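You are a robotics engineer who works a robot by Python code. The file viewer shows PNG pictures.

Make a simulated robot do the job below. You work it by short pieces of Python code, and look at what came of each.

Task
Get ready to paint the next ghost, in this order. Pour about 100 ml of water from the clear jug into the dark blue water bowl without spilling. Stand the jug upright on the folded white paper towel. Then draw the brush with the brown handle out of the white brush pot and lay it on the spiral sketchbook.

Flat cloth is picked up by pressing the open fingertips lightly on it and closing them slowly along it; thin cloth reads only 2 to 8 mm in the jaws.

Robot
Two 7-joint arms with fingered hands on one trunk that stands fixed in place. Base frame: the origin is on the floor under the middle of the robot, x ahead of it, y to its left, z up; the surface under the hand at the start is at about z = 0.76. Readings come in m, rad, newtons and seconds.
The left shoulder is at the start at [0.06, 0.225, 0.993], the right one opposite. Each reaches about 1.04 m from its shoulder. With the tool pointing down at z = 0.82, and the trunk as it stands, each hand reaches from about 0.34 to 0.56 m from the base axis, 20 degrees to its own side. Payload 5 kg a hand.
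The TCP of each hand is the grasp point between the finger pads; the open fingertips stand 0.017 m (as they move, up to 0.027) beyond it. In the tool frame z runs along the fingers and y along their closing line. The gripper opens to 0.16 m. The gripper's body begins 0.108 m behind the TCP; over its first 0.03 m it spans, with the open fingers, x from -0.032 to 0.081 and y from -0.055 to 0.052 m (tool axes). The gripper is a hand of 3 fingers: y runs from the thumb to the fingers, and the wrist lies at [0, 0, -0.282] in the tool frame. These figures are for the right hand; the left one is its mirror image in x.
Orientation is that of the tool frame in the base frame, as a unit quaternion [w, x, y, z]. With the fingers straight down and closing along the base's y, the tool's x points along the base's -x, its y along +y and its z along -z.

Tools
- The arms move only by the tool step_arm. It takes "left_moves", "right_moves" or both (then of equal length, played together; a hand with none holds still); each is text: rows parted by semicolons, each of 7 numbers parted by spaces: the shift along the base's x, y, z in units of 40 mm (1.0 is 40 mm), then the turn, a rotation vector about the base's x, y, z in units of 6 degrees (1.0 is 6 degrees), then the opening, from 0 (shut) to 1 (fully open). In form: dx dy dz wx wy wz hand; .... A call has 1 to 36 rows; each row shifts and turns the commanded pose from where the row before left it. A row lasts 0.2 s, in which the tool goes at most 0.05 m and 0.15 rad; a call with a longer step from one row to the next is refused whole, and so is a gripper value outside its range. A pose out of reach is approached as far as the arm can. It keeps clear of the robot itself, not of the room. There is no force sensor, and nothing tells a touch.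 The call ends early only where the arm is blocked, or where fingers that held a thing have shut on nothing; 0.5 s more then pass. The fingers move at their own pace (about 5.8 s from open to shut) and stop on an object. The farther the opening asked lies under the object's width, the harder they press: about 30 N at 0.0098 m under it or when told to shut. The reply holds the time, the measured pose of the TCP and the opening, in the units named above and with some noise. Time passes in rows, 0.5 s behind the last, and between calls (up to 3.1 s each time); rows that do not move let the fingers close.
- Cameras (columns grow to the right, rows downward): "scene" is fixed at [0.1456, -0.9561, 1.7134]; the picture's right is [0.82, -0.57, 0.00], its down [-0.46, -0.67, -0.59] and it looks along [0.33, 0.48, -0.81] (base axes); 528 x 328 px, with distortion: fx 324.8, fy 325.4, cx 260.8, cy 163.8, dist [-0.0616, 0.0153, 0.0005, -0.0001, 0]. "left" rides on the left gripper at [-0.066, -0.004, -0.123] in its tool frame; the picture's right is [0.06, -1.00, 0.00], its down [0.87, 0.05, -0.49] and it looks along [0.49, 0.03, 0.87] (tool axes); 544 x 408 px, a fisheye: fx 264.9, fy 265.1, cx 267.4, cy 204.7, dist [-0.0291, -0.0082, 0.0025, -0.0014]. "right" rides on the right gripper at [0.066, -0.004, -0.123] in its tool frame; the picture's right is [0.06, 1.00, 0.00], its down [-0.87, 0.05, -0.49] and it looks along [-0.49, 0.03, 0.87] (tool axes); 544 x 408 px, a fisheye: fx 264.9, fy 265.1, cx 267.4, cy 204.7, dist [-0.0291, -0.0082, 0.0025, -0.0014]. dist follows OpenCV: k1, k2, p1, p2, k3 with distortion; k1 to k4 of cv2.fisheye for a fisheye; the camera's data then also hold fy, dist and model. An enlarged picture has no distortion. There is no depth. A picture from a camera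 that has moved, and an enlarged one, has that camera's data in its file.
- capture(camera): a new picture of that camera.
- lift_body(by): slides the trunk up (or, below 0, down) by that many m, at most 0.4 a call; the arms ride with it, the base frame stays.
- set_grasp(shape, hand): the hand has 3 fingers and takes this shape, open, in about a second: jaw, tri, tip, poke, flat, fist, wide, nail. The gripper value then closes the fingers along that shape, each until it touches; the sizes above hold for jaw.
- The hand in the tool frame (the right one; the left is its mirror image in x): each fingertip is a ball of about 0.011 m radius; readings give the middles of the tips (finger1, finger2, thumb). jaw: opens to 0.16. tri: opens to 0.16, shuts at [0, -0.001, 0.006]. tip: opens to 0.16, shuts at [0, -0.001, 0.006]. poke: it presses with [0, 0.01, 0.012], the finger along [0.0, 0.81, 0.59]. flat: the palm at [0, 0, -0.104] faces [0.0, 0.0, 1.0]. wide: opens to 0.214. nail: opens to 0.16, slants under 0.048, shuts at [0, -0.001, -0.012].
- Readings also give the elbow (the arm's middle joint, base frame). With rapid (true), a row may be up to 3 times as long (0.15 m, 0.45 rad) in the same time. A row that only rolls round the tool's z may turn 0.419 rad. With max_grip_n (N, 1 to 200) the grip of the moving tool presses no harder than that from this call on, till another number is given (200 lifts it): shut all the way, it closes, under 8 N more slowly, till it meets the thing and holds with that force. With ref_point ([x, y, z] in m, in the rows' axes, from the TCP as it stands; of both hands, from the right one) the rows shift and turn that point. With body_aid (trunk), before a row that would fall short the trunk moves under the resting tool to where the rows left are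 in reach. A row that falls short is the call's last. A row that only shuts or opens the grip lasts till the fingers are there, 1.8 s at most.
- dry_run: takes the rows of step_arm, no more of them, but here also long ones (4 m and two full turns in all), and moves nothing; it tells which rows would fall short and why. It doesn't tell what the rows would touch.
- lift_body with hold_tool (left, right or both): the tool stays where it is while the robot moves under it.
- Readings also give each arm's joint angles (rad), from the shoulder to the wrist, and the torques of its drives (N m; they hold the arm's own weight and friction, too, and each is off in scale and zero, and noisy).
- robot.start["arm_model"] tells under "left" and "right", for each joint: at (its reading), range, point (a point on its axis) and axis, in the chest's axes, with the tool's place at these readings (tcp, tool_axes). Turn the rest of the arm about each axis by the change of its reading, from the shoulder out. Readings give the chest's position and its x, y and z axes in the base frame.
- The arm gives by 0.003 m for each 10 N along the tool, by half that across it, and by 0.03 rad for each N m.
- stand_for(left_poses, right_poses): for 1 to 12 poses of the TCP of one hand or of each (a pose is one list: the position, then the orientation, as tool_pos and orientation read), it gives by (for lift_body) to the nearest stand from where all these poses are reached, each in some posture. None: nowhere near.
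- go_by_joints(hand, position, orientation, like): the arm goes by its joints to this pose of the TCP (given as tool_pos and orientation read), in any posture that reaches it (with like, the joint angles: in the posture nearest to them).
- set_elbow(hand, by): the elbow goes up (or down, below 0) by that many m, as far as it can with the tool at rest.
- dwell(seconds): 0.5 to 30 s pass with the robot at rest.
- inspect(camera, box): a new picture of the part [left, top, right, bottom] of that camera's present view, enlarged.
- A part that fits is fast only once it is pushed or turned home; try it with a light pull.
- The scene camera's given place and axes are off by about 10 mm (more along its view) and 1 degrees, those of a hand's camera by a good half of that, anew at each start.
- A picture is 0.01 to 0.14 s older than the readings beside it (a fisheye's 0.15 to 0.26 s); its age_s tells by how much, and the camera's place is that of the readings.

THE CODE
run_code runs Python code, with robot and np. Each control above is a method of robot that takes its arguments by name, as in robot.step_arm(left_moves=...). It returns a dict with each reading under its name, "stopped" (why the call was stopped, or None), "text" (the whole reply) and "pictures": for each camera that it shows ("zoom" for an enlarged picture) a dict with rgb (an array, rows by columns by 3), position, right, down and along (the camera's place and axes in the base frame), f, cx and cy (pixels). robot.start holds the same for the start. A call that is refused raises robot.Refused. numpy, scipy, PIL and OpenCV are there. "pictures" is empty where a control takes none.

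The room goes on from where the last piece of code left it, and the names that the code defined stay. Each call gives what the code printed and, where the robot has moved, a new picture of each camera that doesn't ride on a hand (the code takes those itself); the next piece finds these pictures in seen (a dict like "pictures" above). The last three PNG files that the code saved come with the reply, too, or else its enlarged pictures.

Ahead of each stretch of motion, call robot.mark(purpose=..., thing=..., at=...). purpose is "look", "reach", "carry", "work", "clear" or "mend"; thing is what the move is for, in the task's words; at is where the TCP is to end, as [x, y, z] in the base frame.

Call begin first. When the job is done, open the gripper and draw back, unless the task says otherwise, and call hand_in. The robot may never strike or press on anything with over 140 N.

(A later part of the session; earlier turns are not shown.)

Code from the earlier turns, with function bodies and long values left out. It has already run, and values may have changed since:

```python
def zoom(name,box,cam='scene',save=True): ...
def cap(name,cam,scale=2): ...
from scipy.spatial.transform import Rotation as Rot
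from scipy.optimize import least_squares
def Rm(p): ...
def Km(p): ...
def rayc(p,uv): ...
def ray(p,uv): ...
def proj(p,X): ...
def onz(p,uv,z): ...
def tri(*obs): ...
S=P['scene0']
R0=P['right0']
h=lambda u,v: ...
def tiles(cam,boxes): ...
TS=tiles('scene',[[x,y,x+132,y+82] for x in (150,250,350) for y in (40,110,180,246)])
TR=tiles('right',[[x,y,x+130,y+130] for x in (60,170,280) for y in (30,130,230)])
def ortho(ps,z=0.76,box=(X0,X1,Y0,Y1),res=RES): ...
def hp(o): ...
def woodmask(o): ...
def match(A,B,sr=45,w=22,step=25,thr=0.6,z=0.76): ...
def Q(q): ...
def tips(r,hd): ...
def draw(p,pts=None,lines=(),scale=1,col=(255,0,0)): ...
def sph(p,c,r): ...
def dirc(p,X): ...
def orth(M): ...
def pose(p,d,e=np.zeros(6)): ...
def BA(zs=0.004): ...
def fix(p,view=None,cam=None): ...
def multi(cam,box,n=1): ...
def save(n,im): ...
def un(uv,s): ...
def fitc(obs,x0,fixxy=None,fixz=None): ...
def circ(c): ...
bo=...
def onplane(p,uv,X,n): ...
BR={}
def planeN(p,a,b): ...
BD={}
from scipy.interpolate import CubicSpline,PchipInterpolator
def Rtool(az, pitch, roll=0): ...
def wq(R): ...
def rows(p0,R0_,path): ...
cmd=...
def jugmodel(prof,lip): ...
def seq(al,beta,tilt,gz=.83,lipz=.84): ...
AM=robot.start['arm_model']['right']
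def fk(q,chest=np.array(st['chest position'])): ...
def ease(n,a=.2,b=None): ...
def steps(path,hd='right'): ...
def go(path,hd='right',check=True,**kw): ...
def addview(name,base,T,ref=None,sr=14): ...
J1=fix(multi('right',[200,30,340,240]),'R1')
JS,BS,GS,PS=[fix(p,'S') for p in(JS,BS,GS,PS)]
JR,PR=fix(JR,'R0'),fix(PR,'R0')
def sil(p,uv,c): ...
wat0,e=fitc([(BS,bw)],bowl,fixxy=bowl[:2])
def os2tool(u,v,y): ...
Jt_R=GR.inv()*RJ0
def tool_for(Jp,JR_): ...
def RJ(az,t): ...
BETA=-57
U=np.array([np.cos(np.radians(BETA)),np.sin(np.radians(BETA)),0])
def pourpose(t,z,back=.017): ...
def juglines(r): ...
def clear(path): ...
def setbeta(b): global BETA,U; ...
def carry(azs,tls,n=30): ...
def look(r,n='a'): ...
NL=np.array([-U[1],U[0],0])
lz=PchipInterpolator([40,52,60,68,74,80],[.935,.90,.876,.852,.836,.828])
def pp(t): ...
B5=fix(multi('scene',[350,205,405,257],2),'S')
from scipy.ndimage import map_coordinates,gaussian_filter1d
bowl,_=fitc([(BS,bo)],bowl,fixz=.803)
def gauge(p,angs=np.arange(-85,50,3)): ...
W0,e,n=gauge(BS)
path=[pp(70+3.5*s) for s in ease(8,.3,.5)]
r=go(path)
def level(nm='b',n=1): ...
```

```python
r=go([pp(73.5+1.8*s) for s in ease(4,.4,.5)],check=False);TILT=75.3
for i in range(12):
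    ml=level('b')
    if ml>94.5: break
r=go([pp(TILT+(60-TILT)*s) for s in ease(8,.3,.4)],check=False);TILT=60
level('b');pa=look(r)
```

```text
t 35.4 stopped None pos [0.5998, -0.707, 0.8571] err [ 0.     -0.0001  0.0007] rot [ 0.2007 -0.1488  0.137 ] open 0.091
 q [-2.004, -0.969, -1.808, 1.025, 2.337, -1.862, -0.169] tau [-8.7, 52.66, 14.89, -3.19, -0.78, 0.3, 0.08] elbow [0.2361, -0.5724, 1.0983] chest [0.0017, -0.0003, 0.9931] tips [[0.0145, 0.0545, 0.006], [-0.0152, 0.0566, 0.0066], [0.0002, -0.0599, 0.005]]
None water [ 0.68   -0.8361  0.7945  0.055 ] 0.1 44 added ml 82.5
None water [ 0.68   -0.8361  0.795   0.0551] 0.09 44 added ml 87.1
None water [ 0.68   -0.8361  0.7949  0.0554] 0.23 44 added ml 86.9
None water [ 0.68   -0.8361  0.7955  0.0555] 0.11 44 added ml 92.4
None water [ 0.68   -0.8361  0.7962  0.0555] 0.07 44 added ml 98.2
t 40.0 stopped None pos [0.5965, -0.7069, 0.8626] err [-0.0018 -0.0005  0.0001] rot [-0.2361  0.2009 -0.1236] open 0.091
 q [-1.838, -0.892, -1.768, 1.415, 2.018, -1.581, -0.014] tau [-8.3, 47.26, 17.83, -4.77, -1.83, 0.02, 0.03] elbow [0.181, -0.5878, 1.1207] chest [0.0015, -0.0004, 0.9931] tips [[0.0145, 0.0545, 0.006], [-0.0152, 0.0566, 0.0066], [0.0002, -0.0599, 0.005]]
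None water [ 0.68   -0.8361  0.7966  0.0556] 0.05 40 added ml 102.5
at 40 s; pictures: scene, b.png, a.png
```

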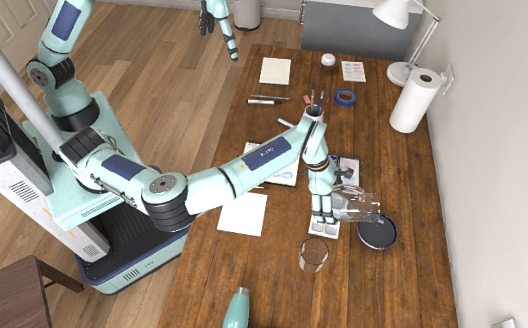

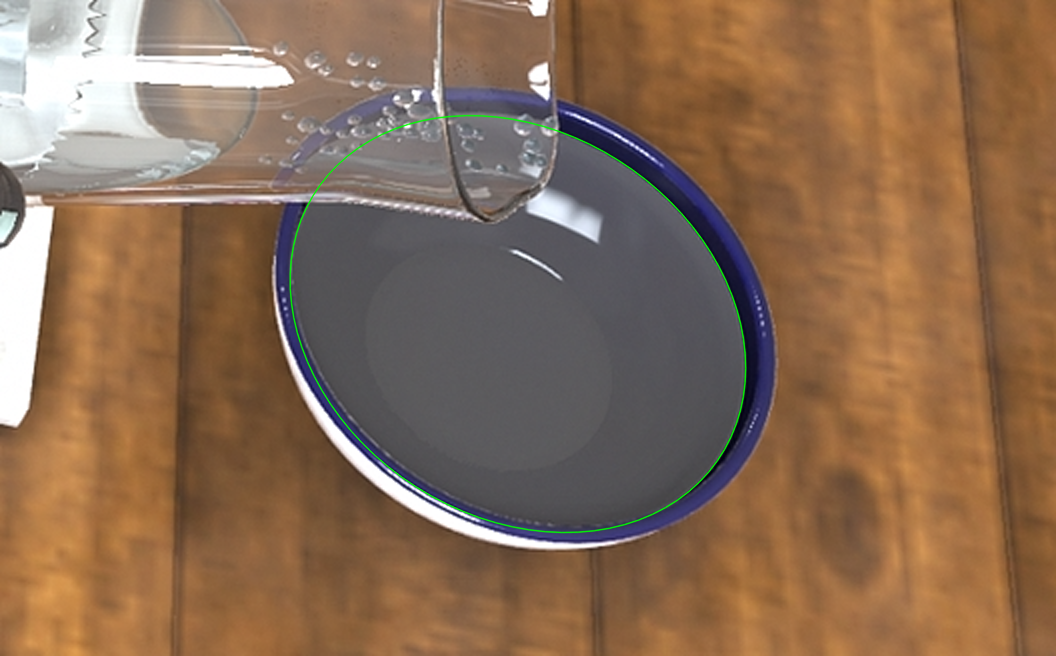

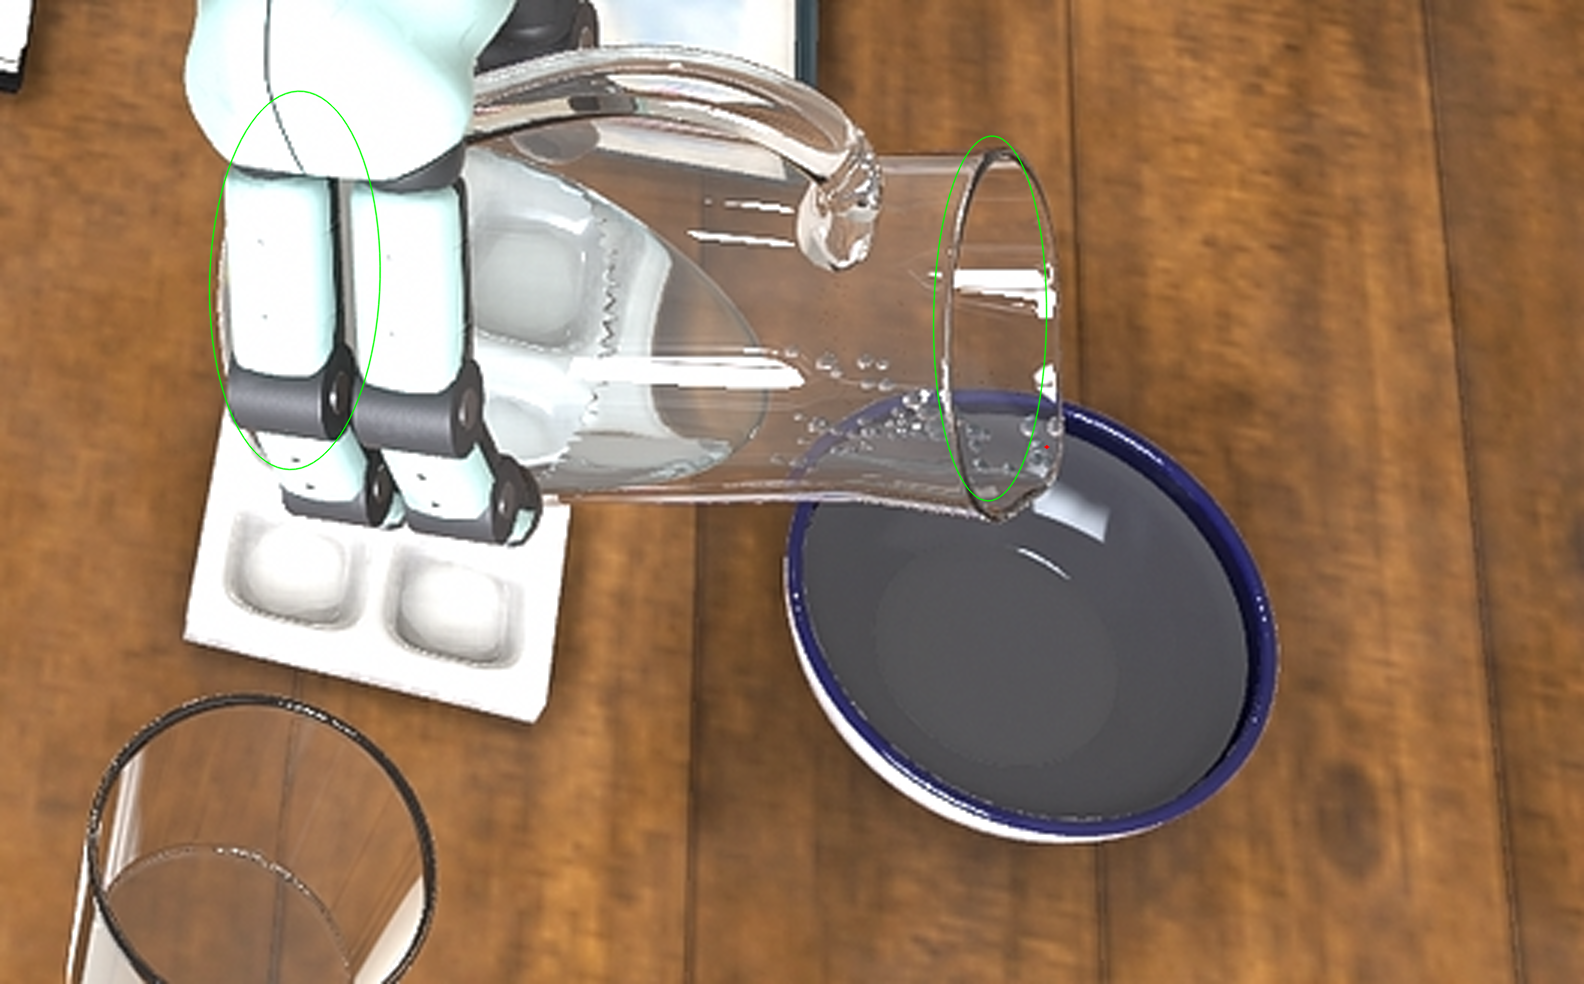

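```python
Sf,R0f=fix(S,'S'),fix(R0,'R0')
OS2=ortho([fix(p,'S') for p in TS],.762,box=(.22,.74,-.7,-.25),res=.0005);OR2=ortho([fix(p,'R0') for p in TR],.762,box=(.22,.74,-.7,-.25),res=.0005)
save('a',OS2);save('b',OR2)
TW=onz(R0f,[h(530,291),h(425,382),h(315,280),h(411,173)],.762);print(TW,TW.mean(0))
TC=np.array([*TW.mean(0)[:2],.7615])+[.002,-.002,0]
def totowel(azT,azs,n=32):
    pe,Re=tool_for(TC+[0,0,.014],RJ(azT,0))
    cs=CubicSpline([0,.3,.58,.84,1],[cmd['right'][0],[.555,-.65,.895],[.46,-.575,.89],[.39,-.537,.86],pe])
    tl=PchipInterpolator([0,.35,.7,.9,1],[60,27,5,0,0]);azf=PchipInterpolator([0,.3,.6,.92,1],[BETA,*azs,azT,azT])
    return [(cs(s),RJ(float(azf(s)),float(tl(s)))*Jt_R.inv(),0) for s in ease(n,.25,.3)]
for azT,azs in((12,(-36,-8)),(5,(-38,-12)),(20,(-32,-2))):
    path=totowel(azT,azs,28);p,R,_=path[-1]
    ext=[(p-[0,0,.014],R,0),(p-R.apply([0,0,.05])+[0,0,.03],R,1),(p-R.apply([0,0,.05])+[0,0,.19],R,1),(np.array([.55,-.42,1.02]),Rtool(5,10),1),(np.array([.74,-.33,.92]),Rtool(-8,8),1),(np.array([.81,-.337,.89]),Rtool(-8,5,-11),1)]
    print(steps(path),robot.dry_run(right_moves=rows(*cmd['right'],path+ext))['text'].split('\n')[0])
clear(totowel(12,(-36,-8),28)[1::2])
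```

```text
[[ 0.3838 -0.4276  0.762 ]
 [ 0.4817 -0.5249  0.762 ]
 [ 0.3792 -0.6321  0.762 ]
 [ 0.2799 -0.5365  0.762 ]] [ 0.3811 -0.5303  0.762 ]
(np.float64(0.02), 0.097) every row is in reach
(np.float64(0.02), 0.094) every row is in reach
(np.float64(0.0199), 0.101) every row is in reach
0 [ 0.599 -0.705  0.866] tilt 57.8 glass 0.070 0.033 bowl 0.052 low 0.793 lip [ 0.6751 -0.8162  0.8846]
1 [ 0.5979 -0.699   0.8747] tilt 52.0 glass 0.073 0.037 bowl 0.065 low 0.801 lip [ 0.679  -0.8033  0.907 ]
2 [ 0.5889 -0.6852  0.8847] tilt 43.9 glass 0.075 0.041 bowl 0.086 low 0.810 lip [ 0.6754 -0.7772  0.9351]
3 [ 0.5703 -0.6648  0.8921] tilt 35.7 glass 0.076 0.045 bowl 0.114 low 0.818 lip [ 0.6603 -0.7408  0.9602]
4 [ 0.545  -0.6409  0.896 ] tilt 28.3 glass 0.081 0.052 bowl 0.145 low 0.824 lip [ 0.6357 -0.6997  0.9787]
5 [ 0.5154 -0.6158  0.8966] tilt 21.6 glass 0.092 0.062 bowl 0.179 low 0.827 lip [ 0.6044 -0.656   0.9913]
6 [ 0.484  -0.5916  0.894 ] tilt 15.1 glass 0.108 0.077 bowl 0.213 low 0.828 lip [ 0.5673 -0.6145  0.9991]
7 [ 0.453  -0.5705  0.8885] tilt 9.5 glass 0.127 0.094 bowl 0.246 low 0.826 lip [ 0.5281 -0.5805  1.0015]
8 [ 0.4249 -0.554   0.8802] tilt 5.4 glass 0.145 0.110 bowl 0.273 low 0.821 lip [ 0.4922 -0.5543  0.9984]
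9 [ 0.4018 -0.5423  0.8691] tilt 2.3 glass 0.160 0.123 bowl 0.295 low 0.813 lip [ 0.4623 -0.5351  0.9908]
10 [ 0.3863 -0.5355  0.8559] tilt 0.2 glass 0.171 0.132 bowl 0.309 low 0.801 lip [ 0.4417 -0.5242  0.9797]
11 [ 0.3798 -0.5331  0.843 ] tilt 0.0 glass 0.175 0.136 bowl 0.315 low 0.788 lip [ 0.4344 -0.521   0.967 ]
12 [ 0.3793 -0.5331  0.8335] tilt 0.0 glass 0.175 0.136 bowl 0.314 low 0.779 lip [ 0.4339 -0.521   0.9575]
13 [ 0.3799 -0.5335  0.83  ] tilt 0.0 glass 0.174 0.135 bowl 0.313 low 0.775 lip [ 0.4345 -0.5213  0.954 ]
at 40 s; pictures: scene, a.png, b.png
```

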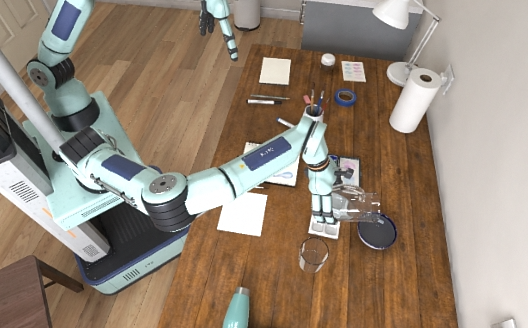

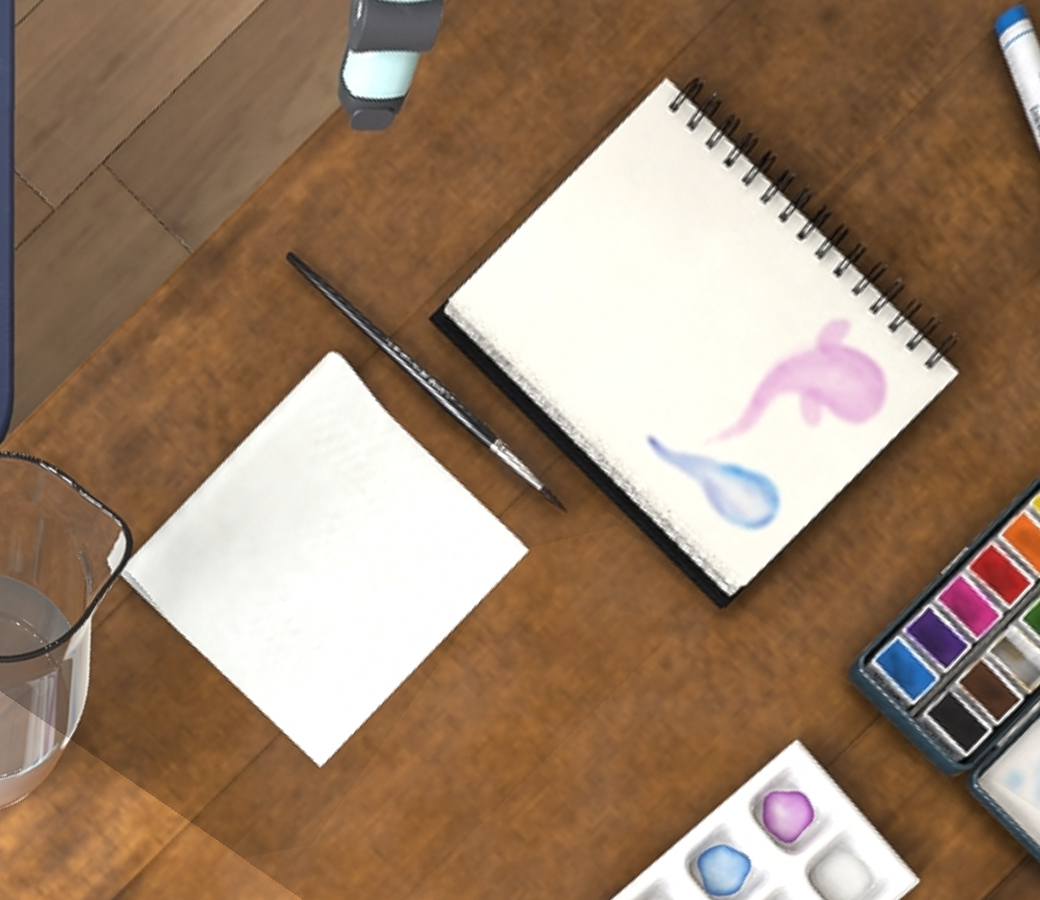

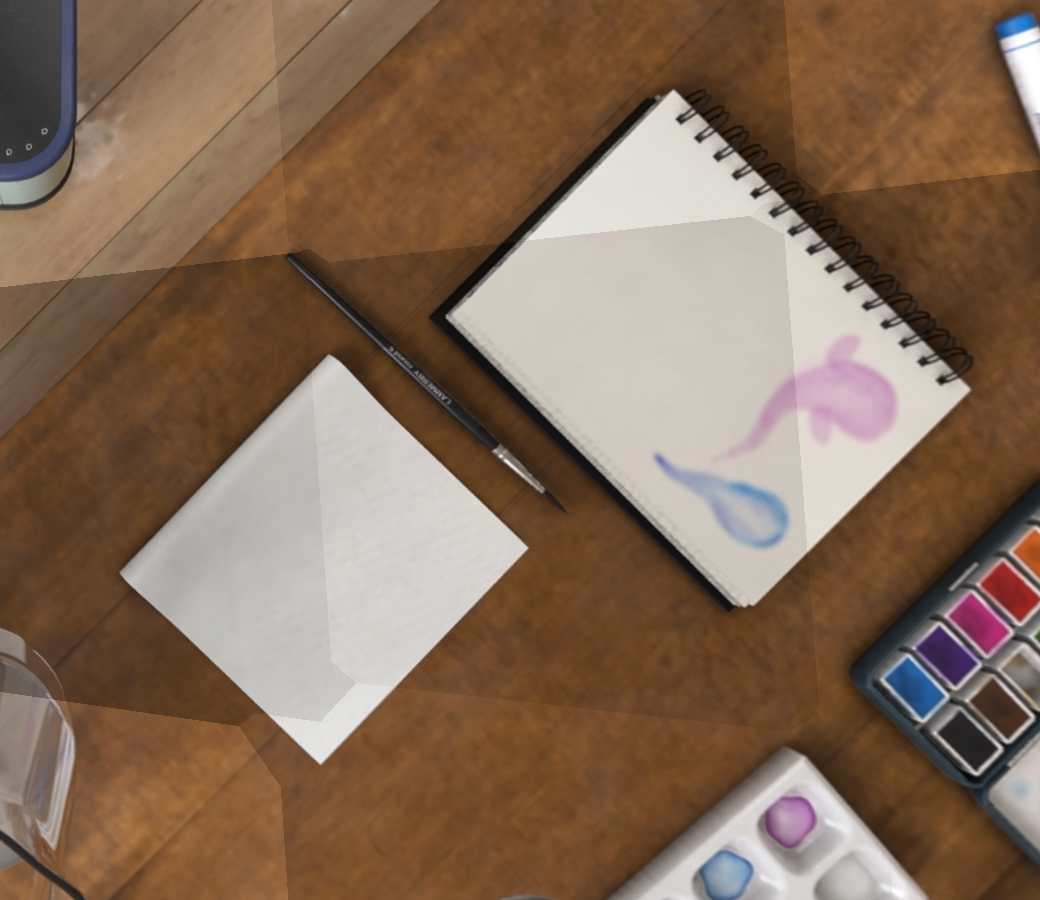

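```python
path=totowel(12,(-36,-8),28)
robot.mark(purpose='carry',thing='clear jug, onto the folded white paper towel',at=[float(v) for v in path[-1][0]-[0,0,.014]])
r=go(path)
R6=cap('R6','right')
pj=fix(multi('scene',[190,160,290,245],2),'S');save('a',draw(pj,*juglines(r),scale=3))
```

```text
t 46.4 stopped None pos [0.3785, -0.5352, 0.8305] err [-0.0014 -0.0017  0.0005] rot [-0.1921 -0.0717 -0.2812] open 0.0909
 q [-0.681, -1.307, -1.731, 2.271, 0.257, 0.454, -0.822] tau [2.56, 24.23, 17.28, 4.56, 1.65, 3.42, 0.06] elbow [-0.2172, -0.5195, 0.9914] chest [-0.0003, -0.0001, 0.9928] tips [[0.0145, 0.0545, 0.006], [-0.0152, 0.0566, 0.0066], [0.0002, -0.0599, 0.005]]
at 46 s; pictures: scene, R6.png, a.png
```

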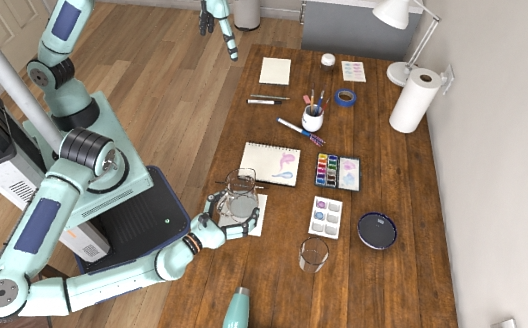

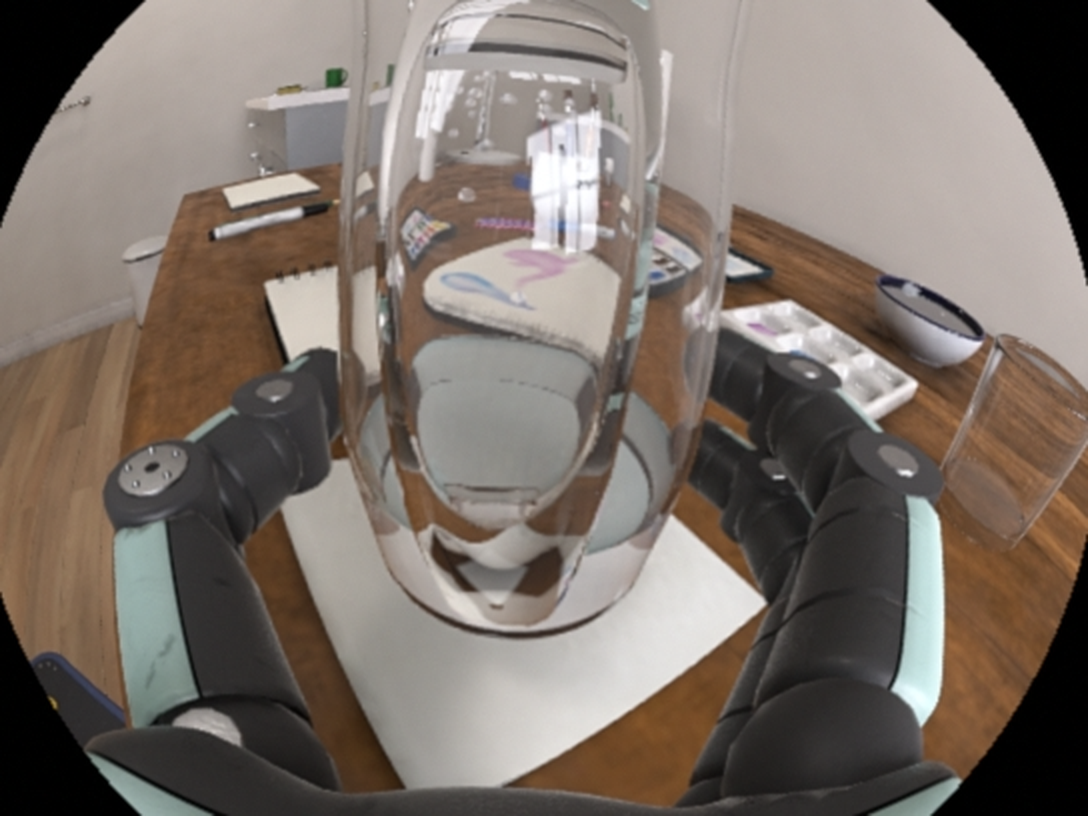

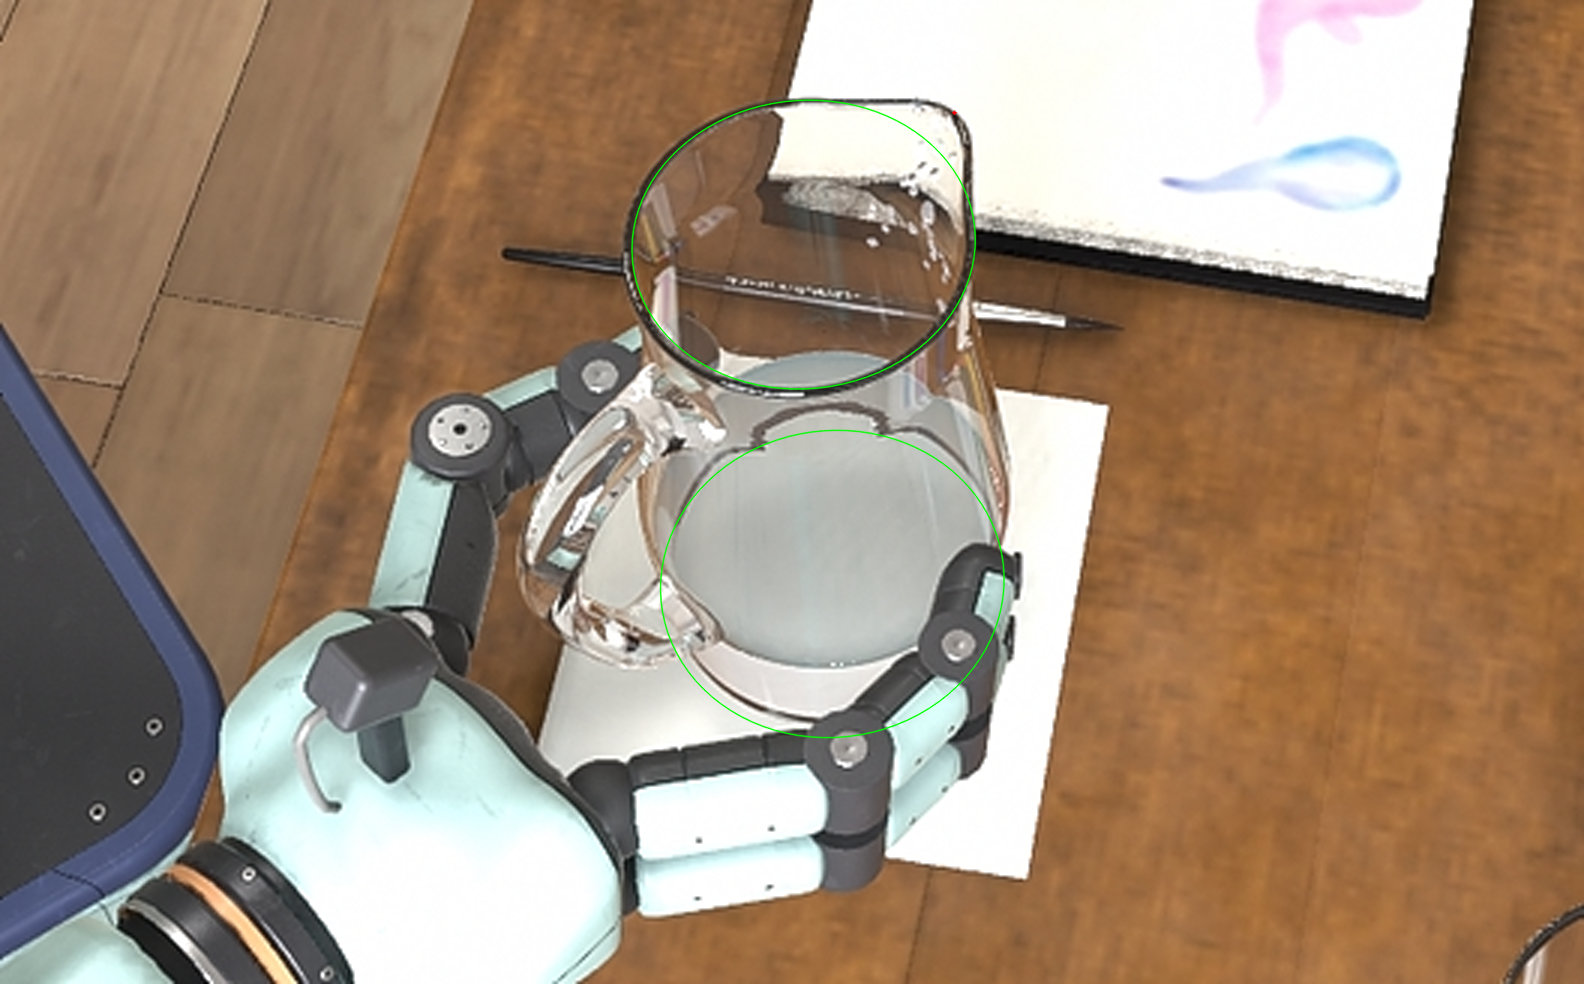

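```python
p0,Rc=cmd['right']
r=go([(p0-np.array([0,0,.0145])*s,Rc,0) for s in ease(5,.3,.6)])
R7=cap('R7','right')
```

```text
t 47.8 stopped None pos [0.3787, -0.5336, 0.8174] err [-0.0012 -0.0001  0.0019] rot [-0.1921 -0.0717 -0.2812] open 0.0909
 q [-0.691, -1.33, -1.759, 2.255, 0.237, 0.457, -0.838] tau [1.47, 25.94, 16.3, 3.93, 1.5, 3.23, 0.09] elbow [-0.2166, -0.5181, 0.982] chest [-0.0003, -0.0001, 0.9928] tips [[0.0145, 0.0545, 0.006], [-0.0152, 0.0566, 0.0066], [0.0002, -0.0599, 0.005]]
at 48 s; pictures: scene, R7.png
```

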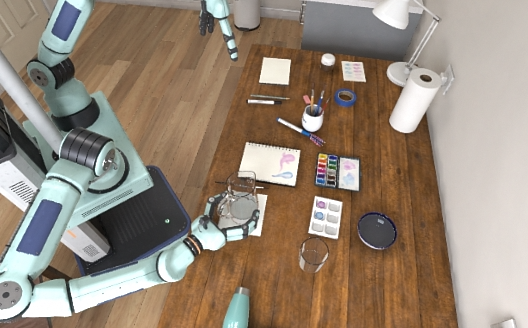

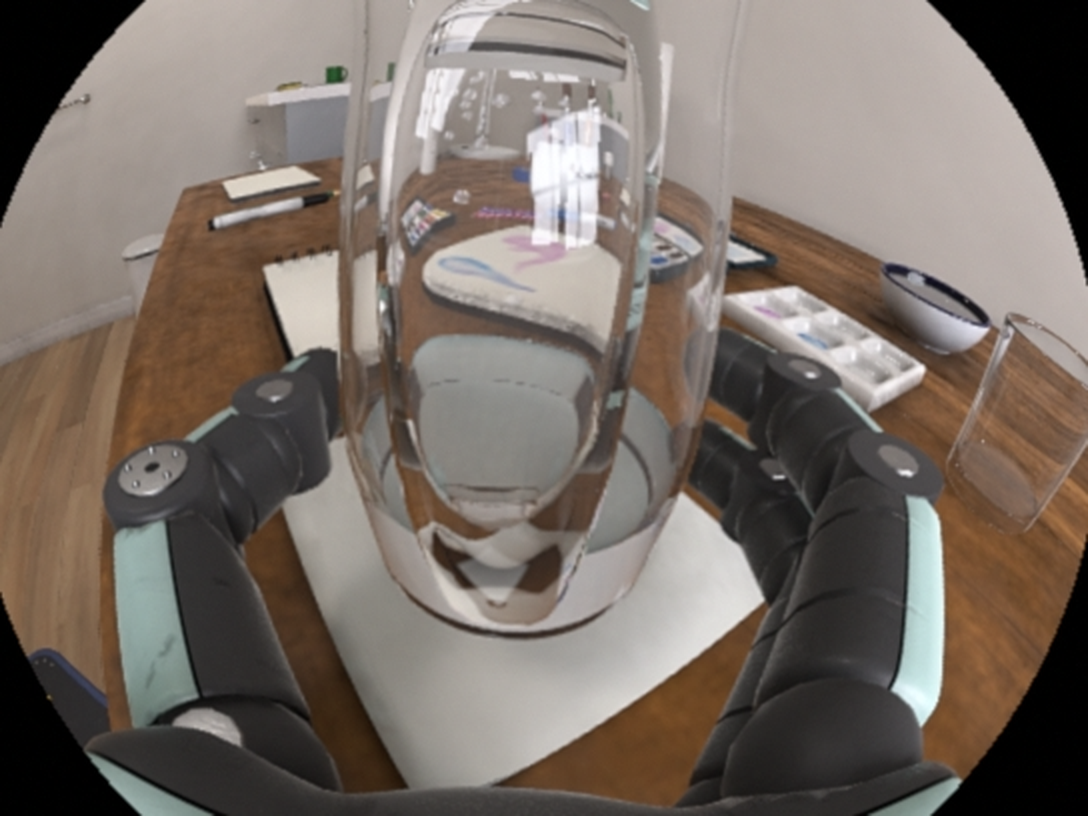

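```python
p0,Rc=cmd['right']
r=go([(p0-np.array([0,0,.003])*s,Rc,0) for s in (.6,1)],check=False)
R8=cap('R8','right')
```

```text
t 48.3 stopped None pos [0.3793, -0.5333, 0.8161] err [-0.0006  0.0002  0.0036] rot [-0.2768 -0.0806 -0.3575] open 0.0909
 q [-0.695, -1.333, -1.763, 2.253, 0.234, 0.459, -0.84] tau [2.91, 25.3, 9.86, 2.78, 0.02, 0.93, 0.06] elbow [-0.2162, -0.5195, 0.9785] chest [-0.0005, 0.0003, 0.993] tips [[0.0145, 0.0545, 0.006], [-0.0152, 0.0566, 0.0066], [0.0002, -0.0599, 0.005]]
at 48 s; pictures: scene, R8.png
```

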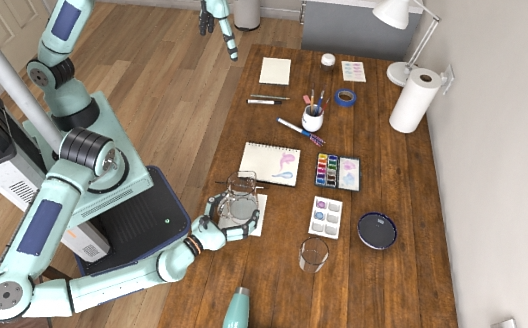

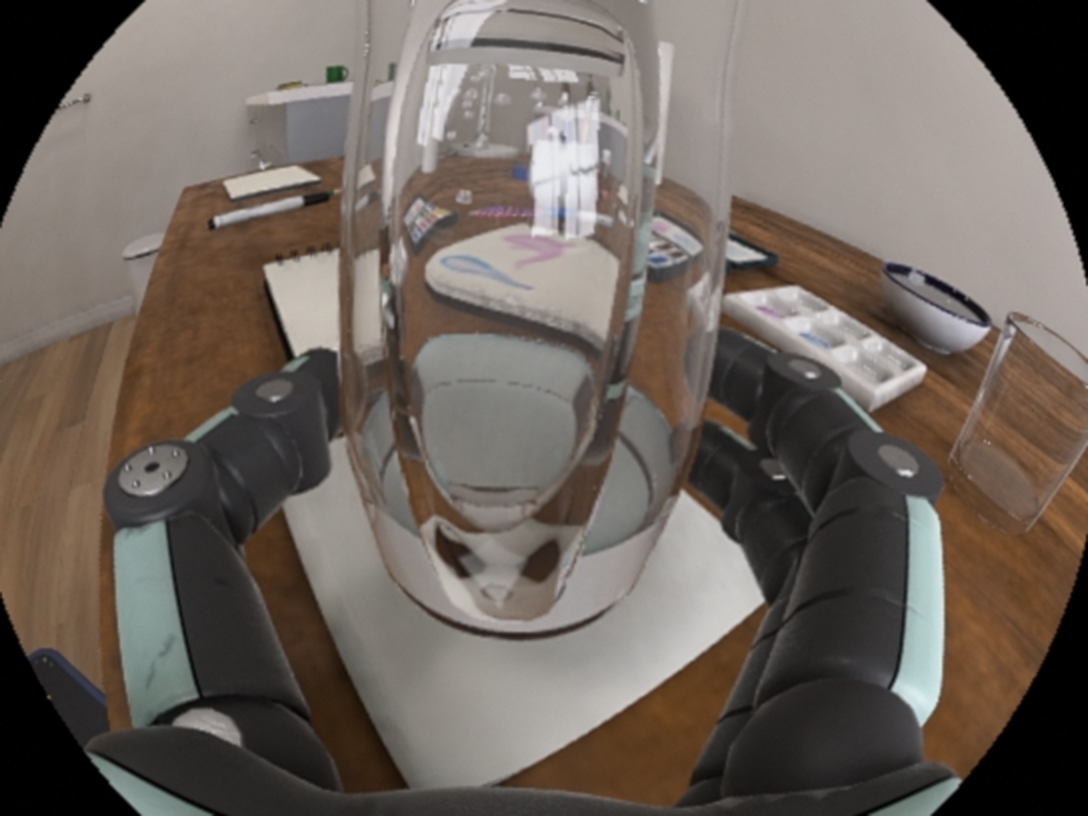

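```python
p0,Rc=cmd['right']
pe=p0-Rc.apply([0,0,.032])+[0,0,.012]
robot.mark(purpose='clear',thing='clear jug',at=[float(v) for v in pe+[0,0,.17]])
path=[(p0+[0,0,.001],Rc,.78),(p0+[0,0,.001],Rc,.78)]+[(p0+(pe-p0)*s,Rc,.8) for s in ease(4,.5,.5)]
path=[(p0,Rc,.72)]+[(p0+(pe-p0)*s,Rc,.8) for s in ease(4,.5,.5)]
r=go(path[:1],check=False)
if r['right_opening']>.106: r=go(path[1:],check=False)
R9=cap('R9','right')
pj=fix(multi('scene',[190,160,290,245]),'S');save('a',draw(pj,scale=2))
```

```text
t 49.9 stopped None pos [0.3789, -0.5331, 0.8124] err [-0.001   0.0004 -0.0001] rot [-0.1921 -0.0717 -0.2812] open 0.1134
 q [-0.695, -1.337, -1.766, 2.251, 0.232, 0.457, -0.841] tau [2.64, 26.01, 12.77, 3.33, 0.74, 1.66, 0.03] elbow [-0.2211, -0.519, 0.9782] chest [-0.0005, 0.0002, 0.9928] tips [[0.0144, 0.0677, 0.0066], [-0.0146, 0.0678, 0.006], [0.0001, -0.0693, 0.0046]]
t 51.4 stopped None pos [0.3467, -0.5406, 0.8267] err [-0.002  -0.0005 -0.0012] rot [-0.1921 -0.0717 -0.2812] open 0.1242
 q [-0.609, -1.292, -1.747, 2.255, 0.202, 0.559, -0.841] tau [2.95, 24.79, 12.46, 2.58, 0.78, 1.78, 0.05] elbow [-0.2389, -0.5002, 1.0037] chest [-0.0005, 0.0002, 0.9928] tips [[0.0158, 0.0737, 0.0069], [-0.0144, 0.0737, 0.006], [-0.0001, -0.0751, 0.0046]]
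at 51 s; pictures: scene, R9.png, a.png
```

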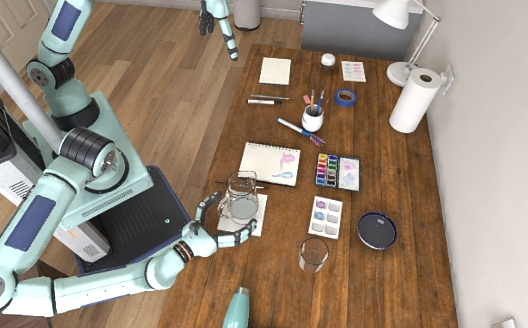

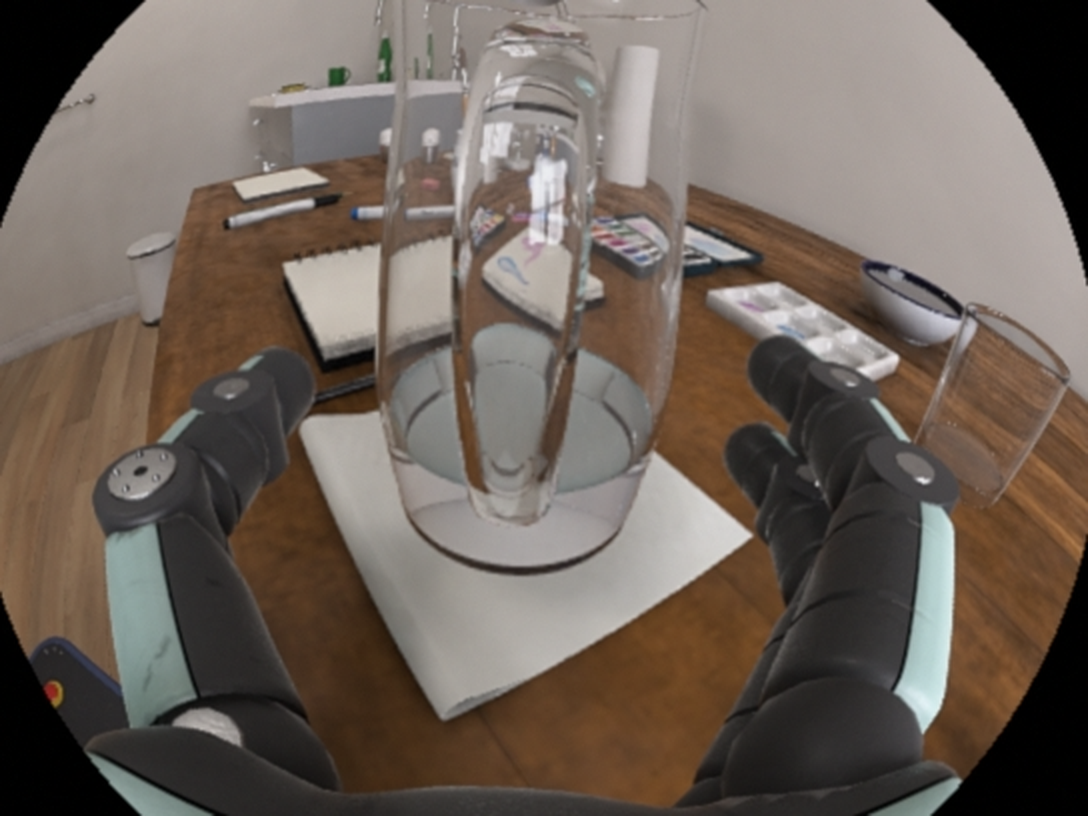

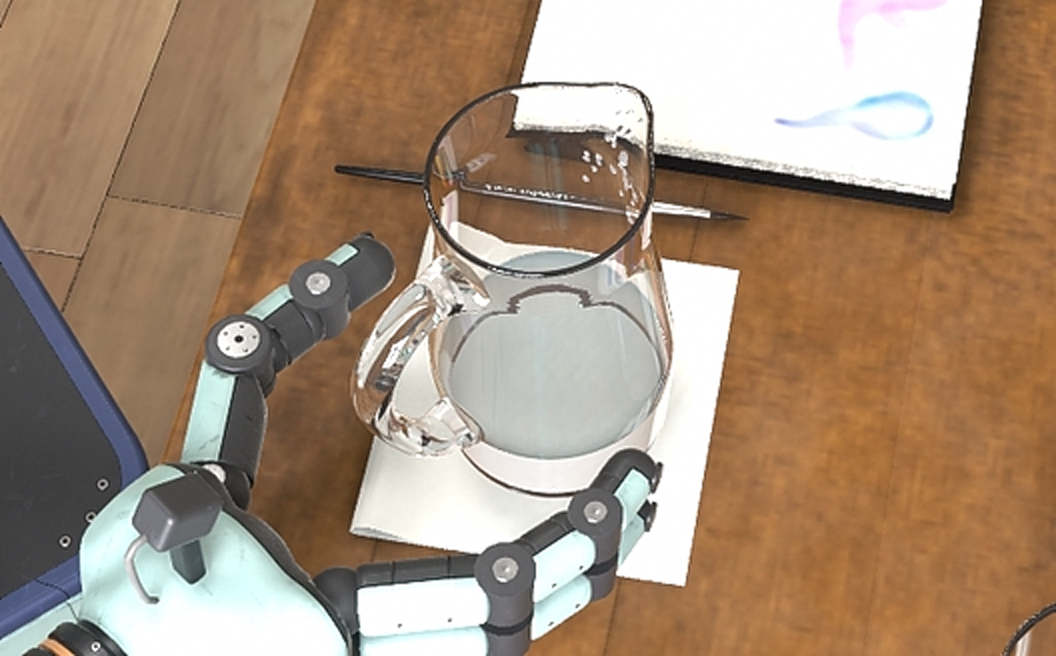

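```python
r=robot.lift_body(by=0.18);print(r['text'])
dz=r['chest position'][2]-.9928
cmd['right'][0]=cmd['right'][0]+[0,0,.18];cmd['left'][0]=cmd['left'][0]+[0,0,.18]
for n,pts in dict(brown=[((745,264),(642,679)),((756,128),(678,826)),((765,6),(710,962))],blue=[((897,281),(535,735)),((934,152),(546,886)),((975,35),(555,1026))],red=[((993,373),(398,730)),((1058,260),(374,884)),((1082,222),(365,940))]).items():
    o=[tri((PS,un(a,3)),(PR,un(b,2))) for a,b in pts];BR[n]=np.array([x for x,_ in o]);print(n,o)
print(tri((PS,un((745,262),3)),(PR,un((642,682),2)),(J1,un((278,177),2))),tri((PS,un((756,125),3)),(PR,un((678,828),2)),(J1,un((266,115),2))))
def Rbrush(u,az):
    f=np.array([np.cos(np.radians(az)),np.sin(np.radians(az)),0]);f[2]=-(f@u)/u[2];f/=np.linalg.norm(f)
    return Rot.from_matrix(np.c_[u,np.cross(f,u),f])
ub=BD['brown'];gb=BR['brown'][0]+ub*(.888-BR['brown'][0][2])/ub[2];RB=Rbrush(ub,-24);print(gb,RB.as_matrix())
from scipy.spatial.transform import RotationSpline
preB=gb-RB.apply([0,0,.055])+[0,0,.008]
cs=CubicSpline([0,.45,.78,1],[cmd['right'][0],[.585,-.46,1.025],[.715,-.345,.965],preB])
rs=RotationSpline([0,.45,.78,1],Rot.concatenate([cmd['right'][1],Rtool(6,7,-2),Rtool(-10,4,-7),RB]))
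path=[(cs(s),rs(s),.8 if i<3 else max(.21,.8-.04*(i-2))) for i,s in enumerate(ease(22,.25,.35))]
print(steps(path))
for p,R,g in path: w=p+R.apply([0,0,-.282]);print(p,w,round(np.linalg.norm(w-[.06,-.225,1.173]),3),round(g,2))
print(robot.dry_run(right_moves=rows(*cmd['right'],path+[(gb,RB,.2),(gb+ub*.12,RB,0),(np.array([.7,-.38,1.0]),Rtool(-35,45),0),(np.array([.58,-.44,.795]),Rtool(-46,90),0)]))['text'])
```

```text
t: 54.1
left_tool_pos: [0.5843, -0.0897, 1.2529]
left_orientation: [0.001, 0.0, 1.0, 0.001]
left_opening: 0.1599
left_shape: jaw
left_fingertips: [[-0.0148, 0.0912, 0.0056], [0.0157, 0.0909, 0.0061], [0.0, -0.0919, 0.0046]]
left_joint angles: [-0.784, 0.812, -0.25, 0.93, -0.756, 1.972, 1.522]
left_joint torques: [-7.66, -23.52, 1.41, -10.23, -0.4, -0.03, 0.07]
left_elbow: [0.2947, 0.105, 1.4814]
right_tool_pos: [0.3459, -0.5396, 1.0062]
right_orientation: [-0.066, 0.739, 0.076, 0.666]
right_opening: 0.1243
right_shape: jaw
right_fingertips: [[0.0158, 0.0737, 0.0069], [-0.0144, 0.0737, 0.006], [-0.0001, -0.0751, 0.0046]]
right_joint angles: [-0.609, -1.288, -1.751, 2.255, 0.209, 0.56, -0.852]
right_joint torques: [3.8, 26.35, 13.02, 3.06, 0.94, 1.73, 0.06]
right_elbow: [-0.2368, -0.498, 1.183]
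trunk travel left (down, up): [-0.561, 0.029]
chest position: [0.0004, 0.0001, 1.1724]
chest axes: [[1.0, 0.0, 0.0], [0.0, 1.0, 0.0002], [0.0, -0.0002, 1.0]]
brown [(array([ 0.8207, -0.3362,  0.8923]), [0.0005, 0.0005]), (array([ 0.8232, -0.33  ,  0.924 ]), [0.0005, 0.0005]), (array([ 0.8251, -0.3248,  0.9513]), [0.0, 0.0])]
blue [(array([ 0.8418, -0.3604,  0.895 ]), [0.0006, 0.0006]), (array([ 0.8471, -0.3585,  0.9264]), [0.0004, 0.0004]), (array([ 0.8542, -0.3566,  0.9523]), [0.0001, 0.0001])]
red [(array([ 0.8384, -0.3943,  0.8972]), [0.0006, 0.0006]), (array([ 0.8445, -0.3991,  0.9289]), [0.0005, 0.0005]), (array([ 0.8468, -0.4009,  0.9395]), [0.0006, 0.0006])]
(array([ 0.82  , -0.3369,  0.8937]), [0.0005, 0.0009, 0.0006]) (array([ 0.8218, -0.3308,  0.9259]), [0.0005, 0.0008, 0.0006])
[ 0.8205 -0.337   0.888 ] [[ 0.0591 -0.4029  0.9133]
 [ 0.1853 -0.8946 -0.4066]
 [ 0.9809  0.1933  0.0218]]
(np.float64(0.0347), 0.065)
[ 0.3534 -0.5411  1.0093] [ 0.079  -0.5989  1.0389] 0.398 0.8
[ 0.3671 -0.5434  1.0132] [ 0.0924 -0.5998  1.0431] 0.398 0.8
[ 0.3884 -0.5448  1.0187] [ 0.1134 -0.5993  1.0491] 0.398 0.8
[ 0.4156 -0.5432  1.0244] [ 0.1403 -0.5956  1.0556] 0.397 0.76
[ 0.446 -0.537  1.029] [ 0.1704 -0.5873  1.0611] 0.395 0.72
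[ 0.477  -0.5263  1.0319] [ 0.2011 -0.5742  1.0649] 0.392 0.68
[ 0.5073 -0.512   1.0327] [ 0.2309 -0.5568  1.0665] 0.388 0.64
[ 0.5366 -0.4948  1.0316] [ 0.2596 -0.5354  1.0659] 0.384 0.6
[ 0.5649 -0.4753  1.0285] [ 0.2871 -0.5102  1.063 ] 0.381 0.56
[ 0.592  -0.4544  1.0235] [ 0.3134 -0.4814  1.0578] 0.378 0.52
[ 0.6179 -0.4326  1.0167] [ 0.3384 -0.4495  1.05  ] 0.378 0.48
[ 0.6425 -0.4108  1.008 ] [ 0.3624 -0.4154  1.0398] 0.381 0.44
[ 0.6657 -0.3896  0.9975] [ 0.3854 -0.3801  1.027 ] 0.389 0.4
[ 0.6872 -0.3697  0.9853] [ 0.4076 -0.3447  1.0114] 0.402 0.36
[ 0.7071 -0.3518  0.9714] [ 0.4291 -0.3102  0.9932] 0.419 0.32
[ 0.7247 -0.337   0.9563] [ 0.4494 -0.2786  0.9728] 0.441 0.28
[ 0.7395 -0.3262  0.9409] [ 0.4677 -0.2518  0.9517] 0.465 0.24
[ 0.7512 -0.3193  0.9262] [ 0.4835 -0.2309  0.9315] 0.488 0.21
[ 0.7599 -0.3159  0.9133] [ 0.4961 -0.2161  0.9138] 0.507 0.21
[ 0.7658 -0.3147  0.9033] [ 0.5053 -0.2067  0.9002] 0.523 0.21
[ 0.7691 -0.3146  0.897 ] [ 0.5108 -0.2016  0.8916] 0.532 0.21
[ 0.7702 -0.3147  0.8948] [ 0.5127 -0.2     0.8886] 0.535 0.21
right hand would fall short: row 19, 20, 21, 22, 23, 24, 25 (row 19: joint 1, 2 at its end (1 is at the shoulder); short by 0.011 m and 0.035 rad; another posture of the arm reaches the last pose; with body_aid the robot looks for a place from which the rows are in reach)
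right fingertips at the last pose, as now bent (base frame): [[0.536, -0.503, 0.787], [0.515, -0.481, 0.788], [0.632, -0.388, 0.789]]
at 54 s; pictures: scene
```

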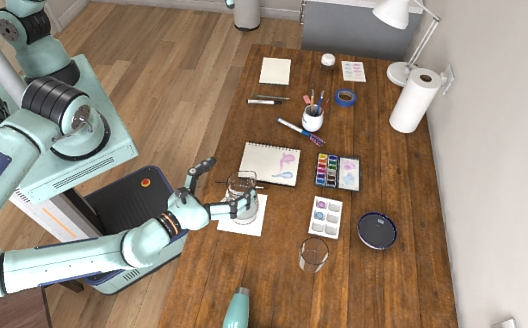

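```python
chest=np.array(r['chest position']);qnow=np.array(r['right_joint angles']);rng=np.array(AM['range'])
def mkpath(az,dp=0,n=22):
    RB=Rbrush(ub,az)*Rot.from_euler('y',-dp,degrees=True)
    preB=gb-RB.apply([0,0,.055])+[0,0,.008]
    cs=CubicSpline([0,.45,.78,1],[cmd['right'][0],[.57,-.455,1.025],preB+[-.055,-.025,.07],preB])
    rs=RotationSpline([0,.45,.78,1],Rot.concatenate([cmd['right'][1],Rtool(8+az*.1,8+dp*.5,-2),Rtool(3+az*.55,6+dp*.8,-7),RB]))
    return [(cs(s),rs(s),.8 if i<3 else max(.21,.8-.04*(i-2))) for i,s in enumerate(ease(n,.25,.35))],RB
for az,dp in((-15,0),(-5,0),(-24,10),(-15,8),(-24,20)):
    path,RB=mkpath(az,dp)
    print(az,dp,gb+RB.apply([0,0,-.282]),robot.dry_run(right_moves=rows(*cmd['right'],path+[(gb,RB,.2),(gb+ub*.12,RB,0),(np.array([.7,-.38,1.0]),Rtool(-35,45),0),(np.array([.58,-.44,.795]),Rtool(-46,90),0)]))['text'].split('\n')[0])
def ikq1(p,R,q1,q0):
    def res(x):
        a,b,_=fk(np.r_[q1,x],chest);return np.r_[a-p,(b*R.inv()).as_rotvec()*.3]
    s=least_squares(res,q0[1:]);return np.r_[q1,s.x],np.abs(s.fun).max()
from scipy.spatial import cKDTree
jt=cKDTree(np.vstack([circ([.382,-.532,z,.052]) for z in np.linspace(.77,.942,10)]))
def armclear(q):
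    pts=fk(q,chest)[2];t=np.linspace(0,1,15)[:,None];L=np.vstack([pts[i]*(1-t)+pts[i+1]*t for i in(2,3,4)]);return jt.query(L)[0].min()
for az in(-24,-15,-5):
    q=np.array([-.5,-1.2,-1.5,1.8,1.5,-1,0])
    for q1 in np.arange(-.5,-2.3,-.25):
        q,e=ikq1(gb,Rbrush(ub,az),q1,q);print(az,q.round(2),round(e,4),fk(q,chest)[2][3],round(armclear(q),3))
```

```text
-15 0 [ 0.5481 -0.264   0.8906] right hand would fall short: row 23, 24 (row 23: joint 1, 2 at its end (1 is at the shoulder); short by 0.047 m and 0.0 rad; another posture of the arm reaches the last pose; with body_aid the robot looks for a place from which the rows are in reach)
-5 0 [ 0.5398 -0.3125  0.9003] every row is in reach
-24 10 [ 0.5697 -0.215   0.93  ] right hand would fall short: row 19, 20, 21, 22, 23, 24, 25 (row 19: joint 1, 2 at its end (1 is at the shoulder); short by 0.003 m and 0.017 rad; another posture of the arm reaches the last pose; with body_aid the robot looks for a place from which the rows are in reach)
-15 8 [ 0.553  -0.2575  0.9291] right hand would fall short: row 23 (row 23: joint 1, 2 at its end (1 is at the shoulder); short by 0.017 m and 0.0 rad; another posture of the arm reaches the last pose; with body_aid the robot looks for a place from which the rows are in reach)
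-24 20 [ 0.5841 -0.2114  0.9768] right hand would fall short: row 20, 21, 22, 23, 24, 25 (row 20: joint 1, 2 at its end (1 is at the shoulder); short by 0.013 m and 0.035 rad; another posture of the arm reaches the last pose; with body_aid the robot looks for a place from which the rows are in reach)
-24 [-0.5   1.7  -0.98  1.61  1.15 -1.26  2.17] 0.0 [ 0.4227 -0.0478  1.1577] 0.307
-24 [-0.75  2.3  -1.57  1.66  1.08 -0.56  2.6 ] 0.0118 [0.3069 0.0324 0.9828] 0.316
-24 [-1.    2.5  -1.57  1.82  0.84 -0.32  2.91] 0.0653 [0.2239 0.0567 0.9338] 0.34
-24 [-1.25  2.91 -1.57  1.92 -0.09 -0.18  4.13] 0.116 [ 0.126  -0.0211  0.8302] 0.317
-24 [-1.5   3.45 -1.57  1.91 -0.75 -0.4   5.38] 0.1169 [ 0.0905 -0.2117  0.7702] 0.246
-24 [-1.75  3.81 -1.57  1.81 -0.71 -0.69  5.82] 0.0681 [ 0.1429 -0.3386  0.7942] 0.181
-24 [-2.    3.98 -1.57  1.66 -0.61 -1.    6.08] 0.014 [ 0.2204 -0.3734  0.8331] 0.146
-24 [-2.25  4.57 -2.15  1.61 -0.05 -1.62  6.88] 0.0 [ 0.3336 -0.4667  1.0002] 0.055
-15 [-0.5   1.76 -1.1   1.67  0.96 -1.32  2.44] 0.0 [ 0.4205 -0.0455  1.1399] 0.263
-15 [-0.75  2.3  -1.57  1.75  0.89 -0.76  2.9 ] 0.0218 [0.3051 0.0317 0.9796] 0.286
-15 [-1.    2.54 -1.57  1.88  0.74 -0.5   3.14] 0.0693 [0.2161 0.0489 0.92  ] 0.315
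-15 [-1.25  3.01 -1.57  1.96  0.3  -0.3   3.91] 0.1176 [ 0.1142 -0.0522  0.8116] 0.286
-15 [-1.5   3.57 -1.57  1.93 -0.38 -0.37  5.13] 0.1111 [ 0.0875 -0.2576  0.7711] 0.208
-15 [-1.75  3.9  -1.57  1.81 -0.51 -0.61  5.69] 0.055 [ 0.1479 -0.3731  0.8075] 0.147
-15 [-2.    3.88 -1.39  1.67 -0.5  -0.72  5.71] 0.0 [ 0.21   -0.3452  0.8175] 0.16
-15 [-2.25  3.59 -0.85  1.67 -0.31 -0.48  5.02] 0.0 [ 0.2071 -0.2314  0.7965] 0.231
-5 [-0.5   1.94 -1.34  1.7   0.85 -1.4   2.83] 0.0 [ 0.4044 -0.0361  1.0778] 0.219
-5 [-0.75  2.31 -1.57  1.83  0.82 -0.97  3.09] 0.0377 [0.3046 0.0315 0.9786] 0.263
-5 [-1.    2.59 -1.57  1.94  0.75 -0.68  3.29] 0.0771 [0.2067 0.039  0.9042] 0.292
-5 [-1.25  3.13 -1.57  1.99  0.56 -0.43  3.86] 0.1236 [ 0.0988 -0.0946  0.7924] 0.25
-5 [-1.5   3.71 -1.57  1.93  0.05 -0.36  4.86] 0.1086 [ 0.0841 -0.3121  0.7792] 0.163
-5 [-1.75  4.01 -1.57  1.8  -0.24 -0.5   5.51] 0.0441 [ 0.1534 -0.4129  0.8278] 0.107
-5 [-2.    3.78 -1.17  1.7   0.07 -0.51  4.94] 0.0 [ 0.1977 -0.3182  0.8047] 0.16
-5 [-2.25  3.6  -0.73  1.7   0.4  -0.54  4.37] 0.0 [ 0.2081 -0.2384  0.7971] 0.197
at 54 s; pictures: scene
```

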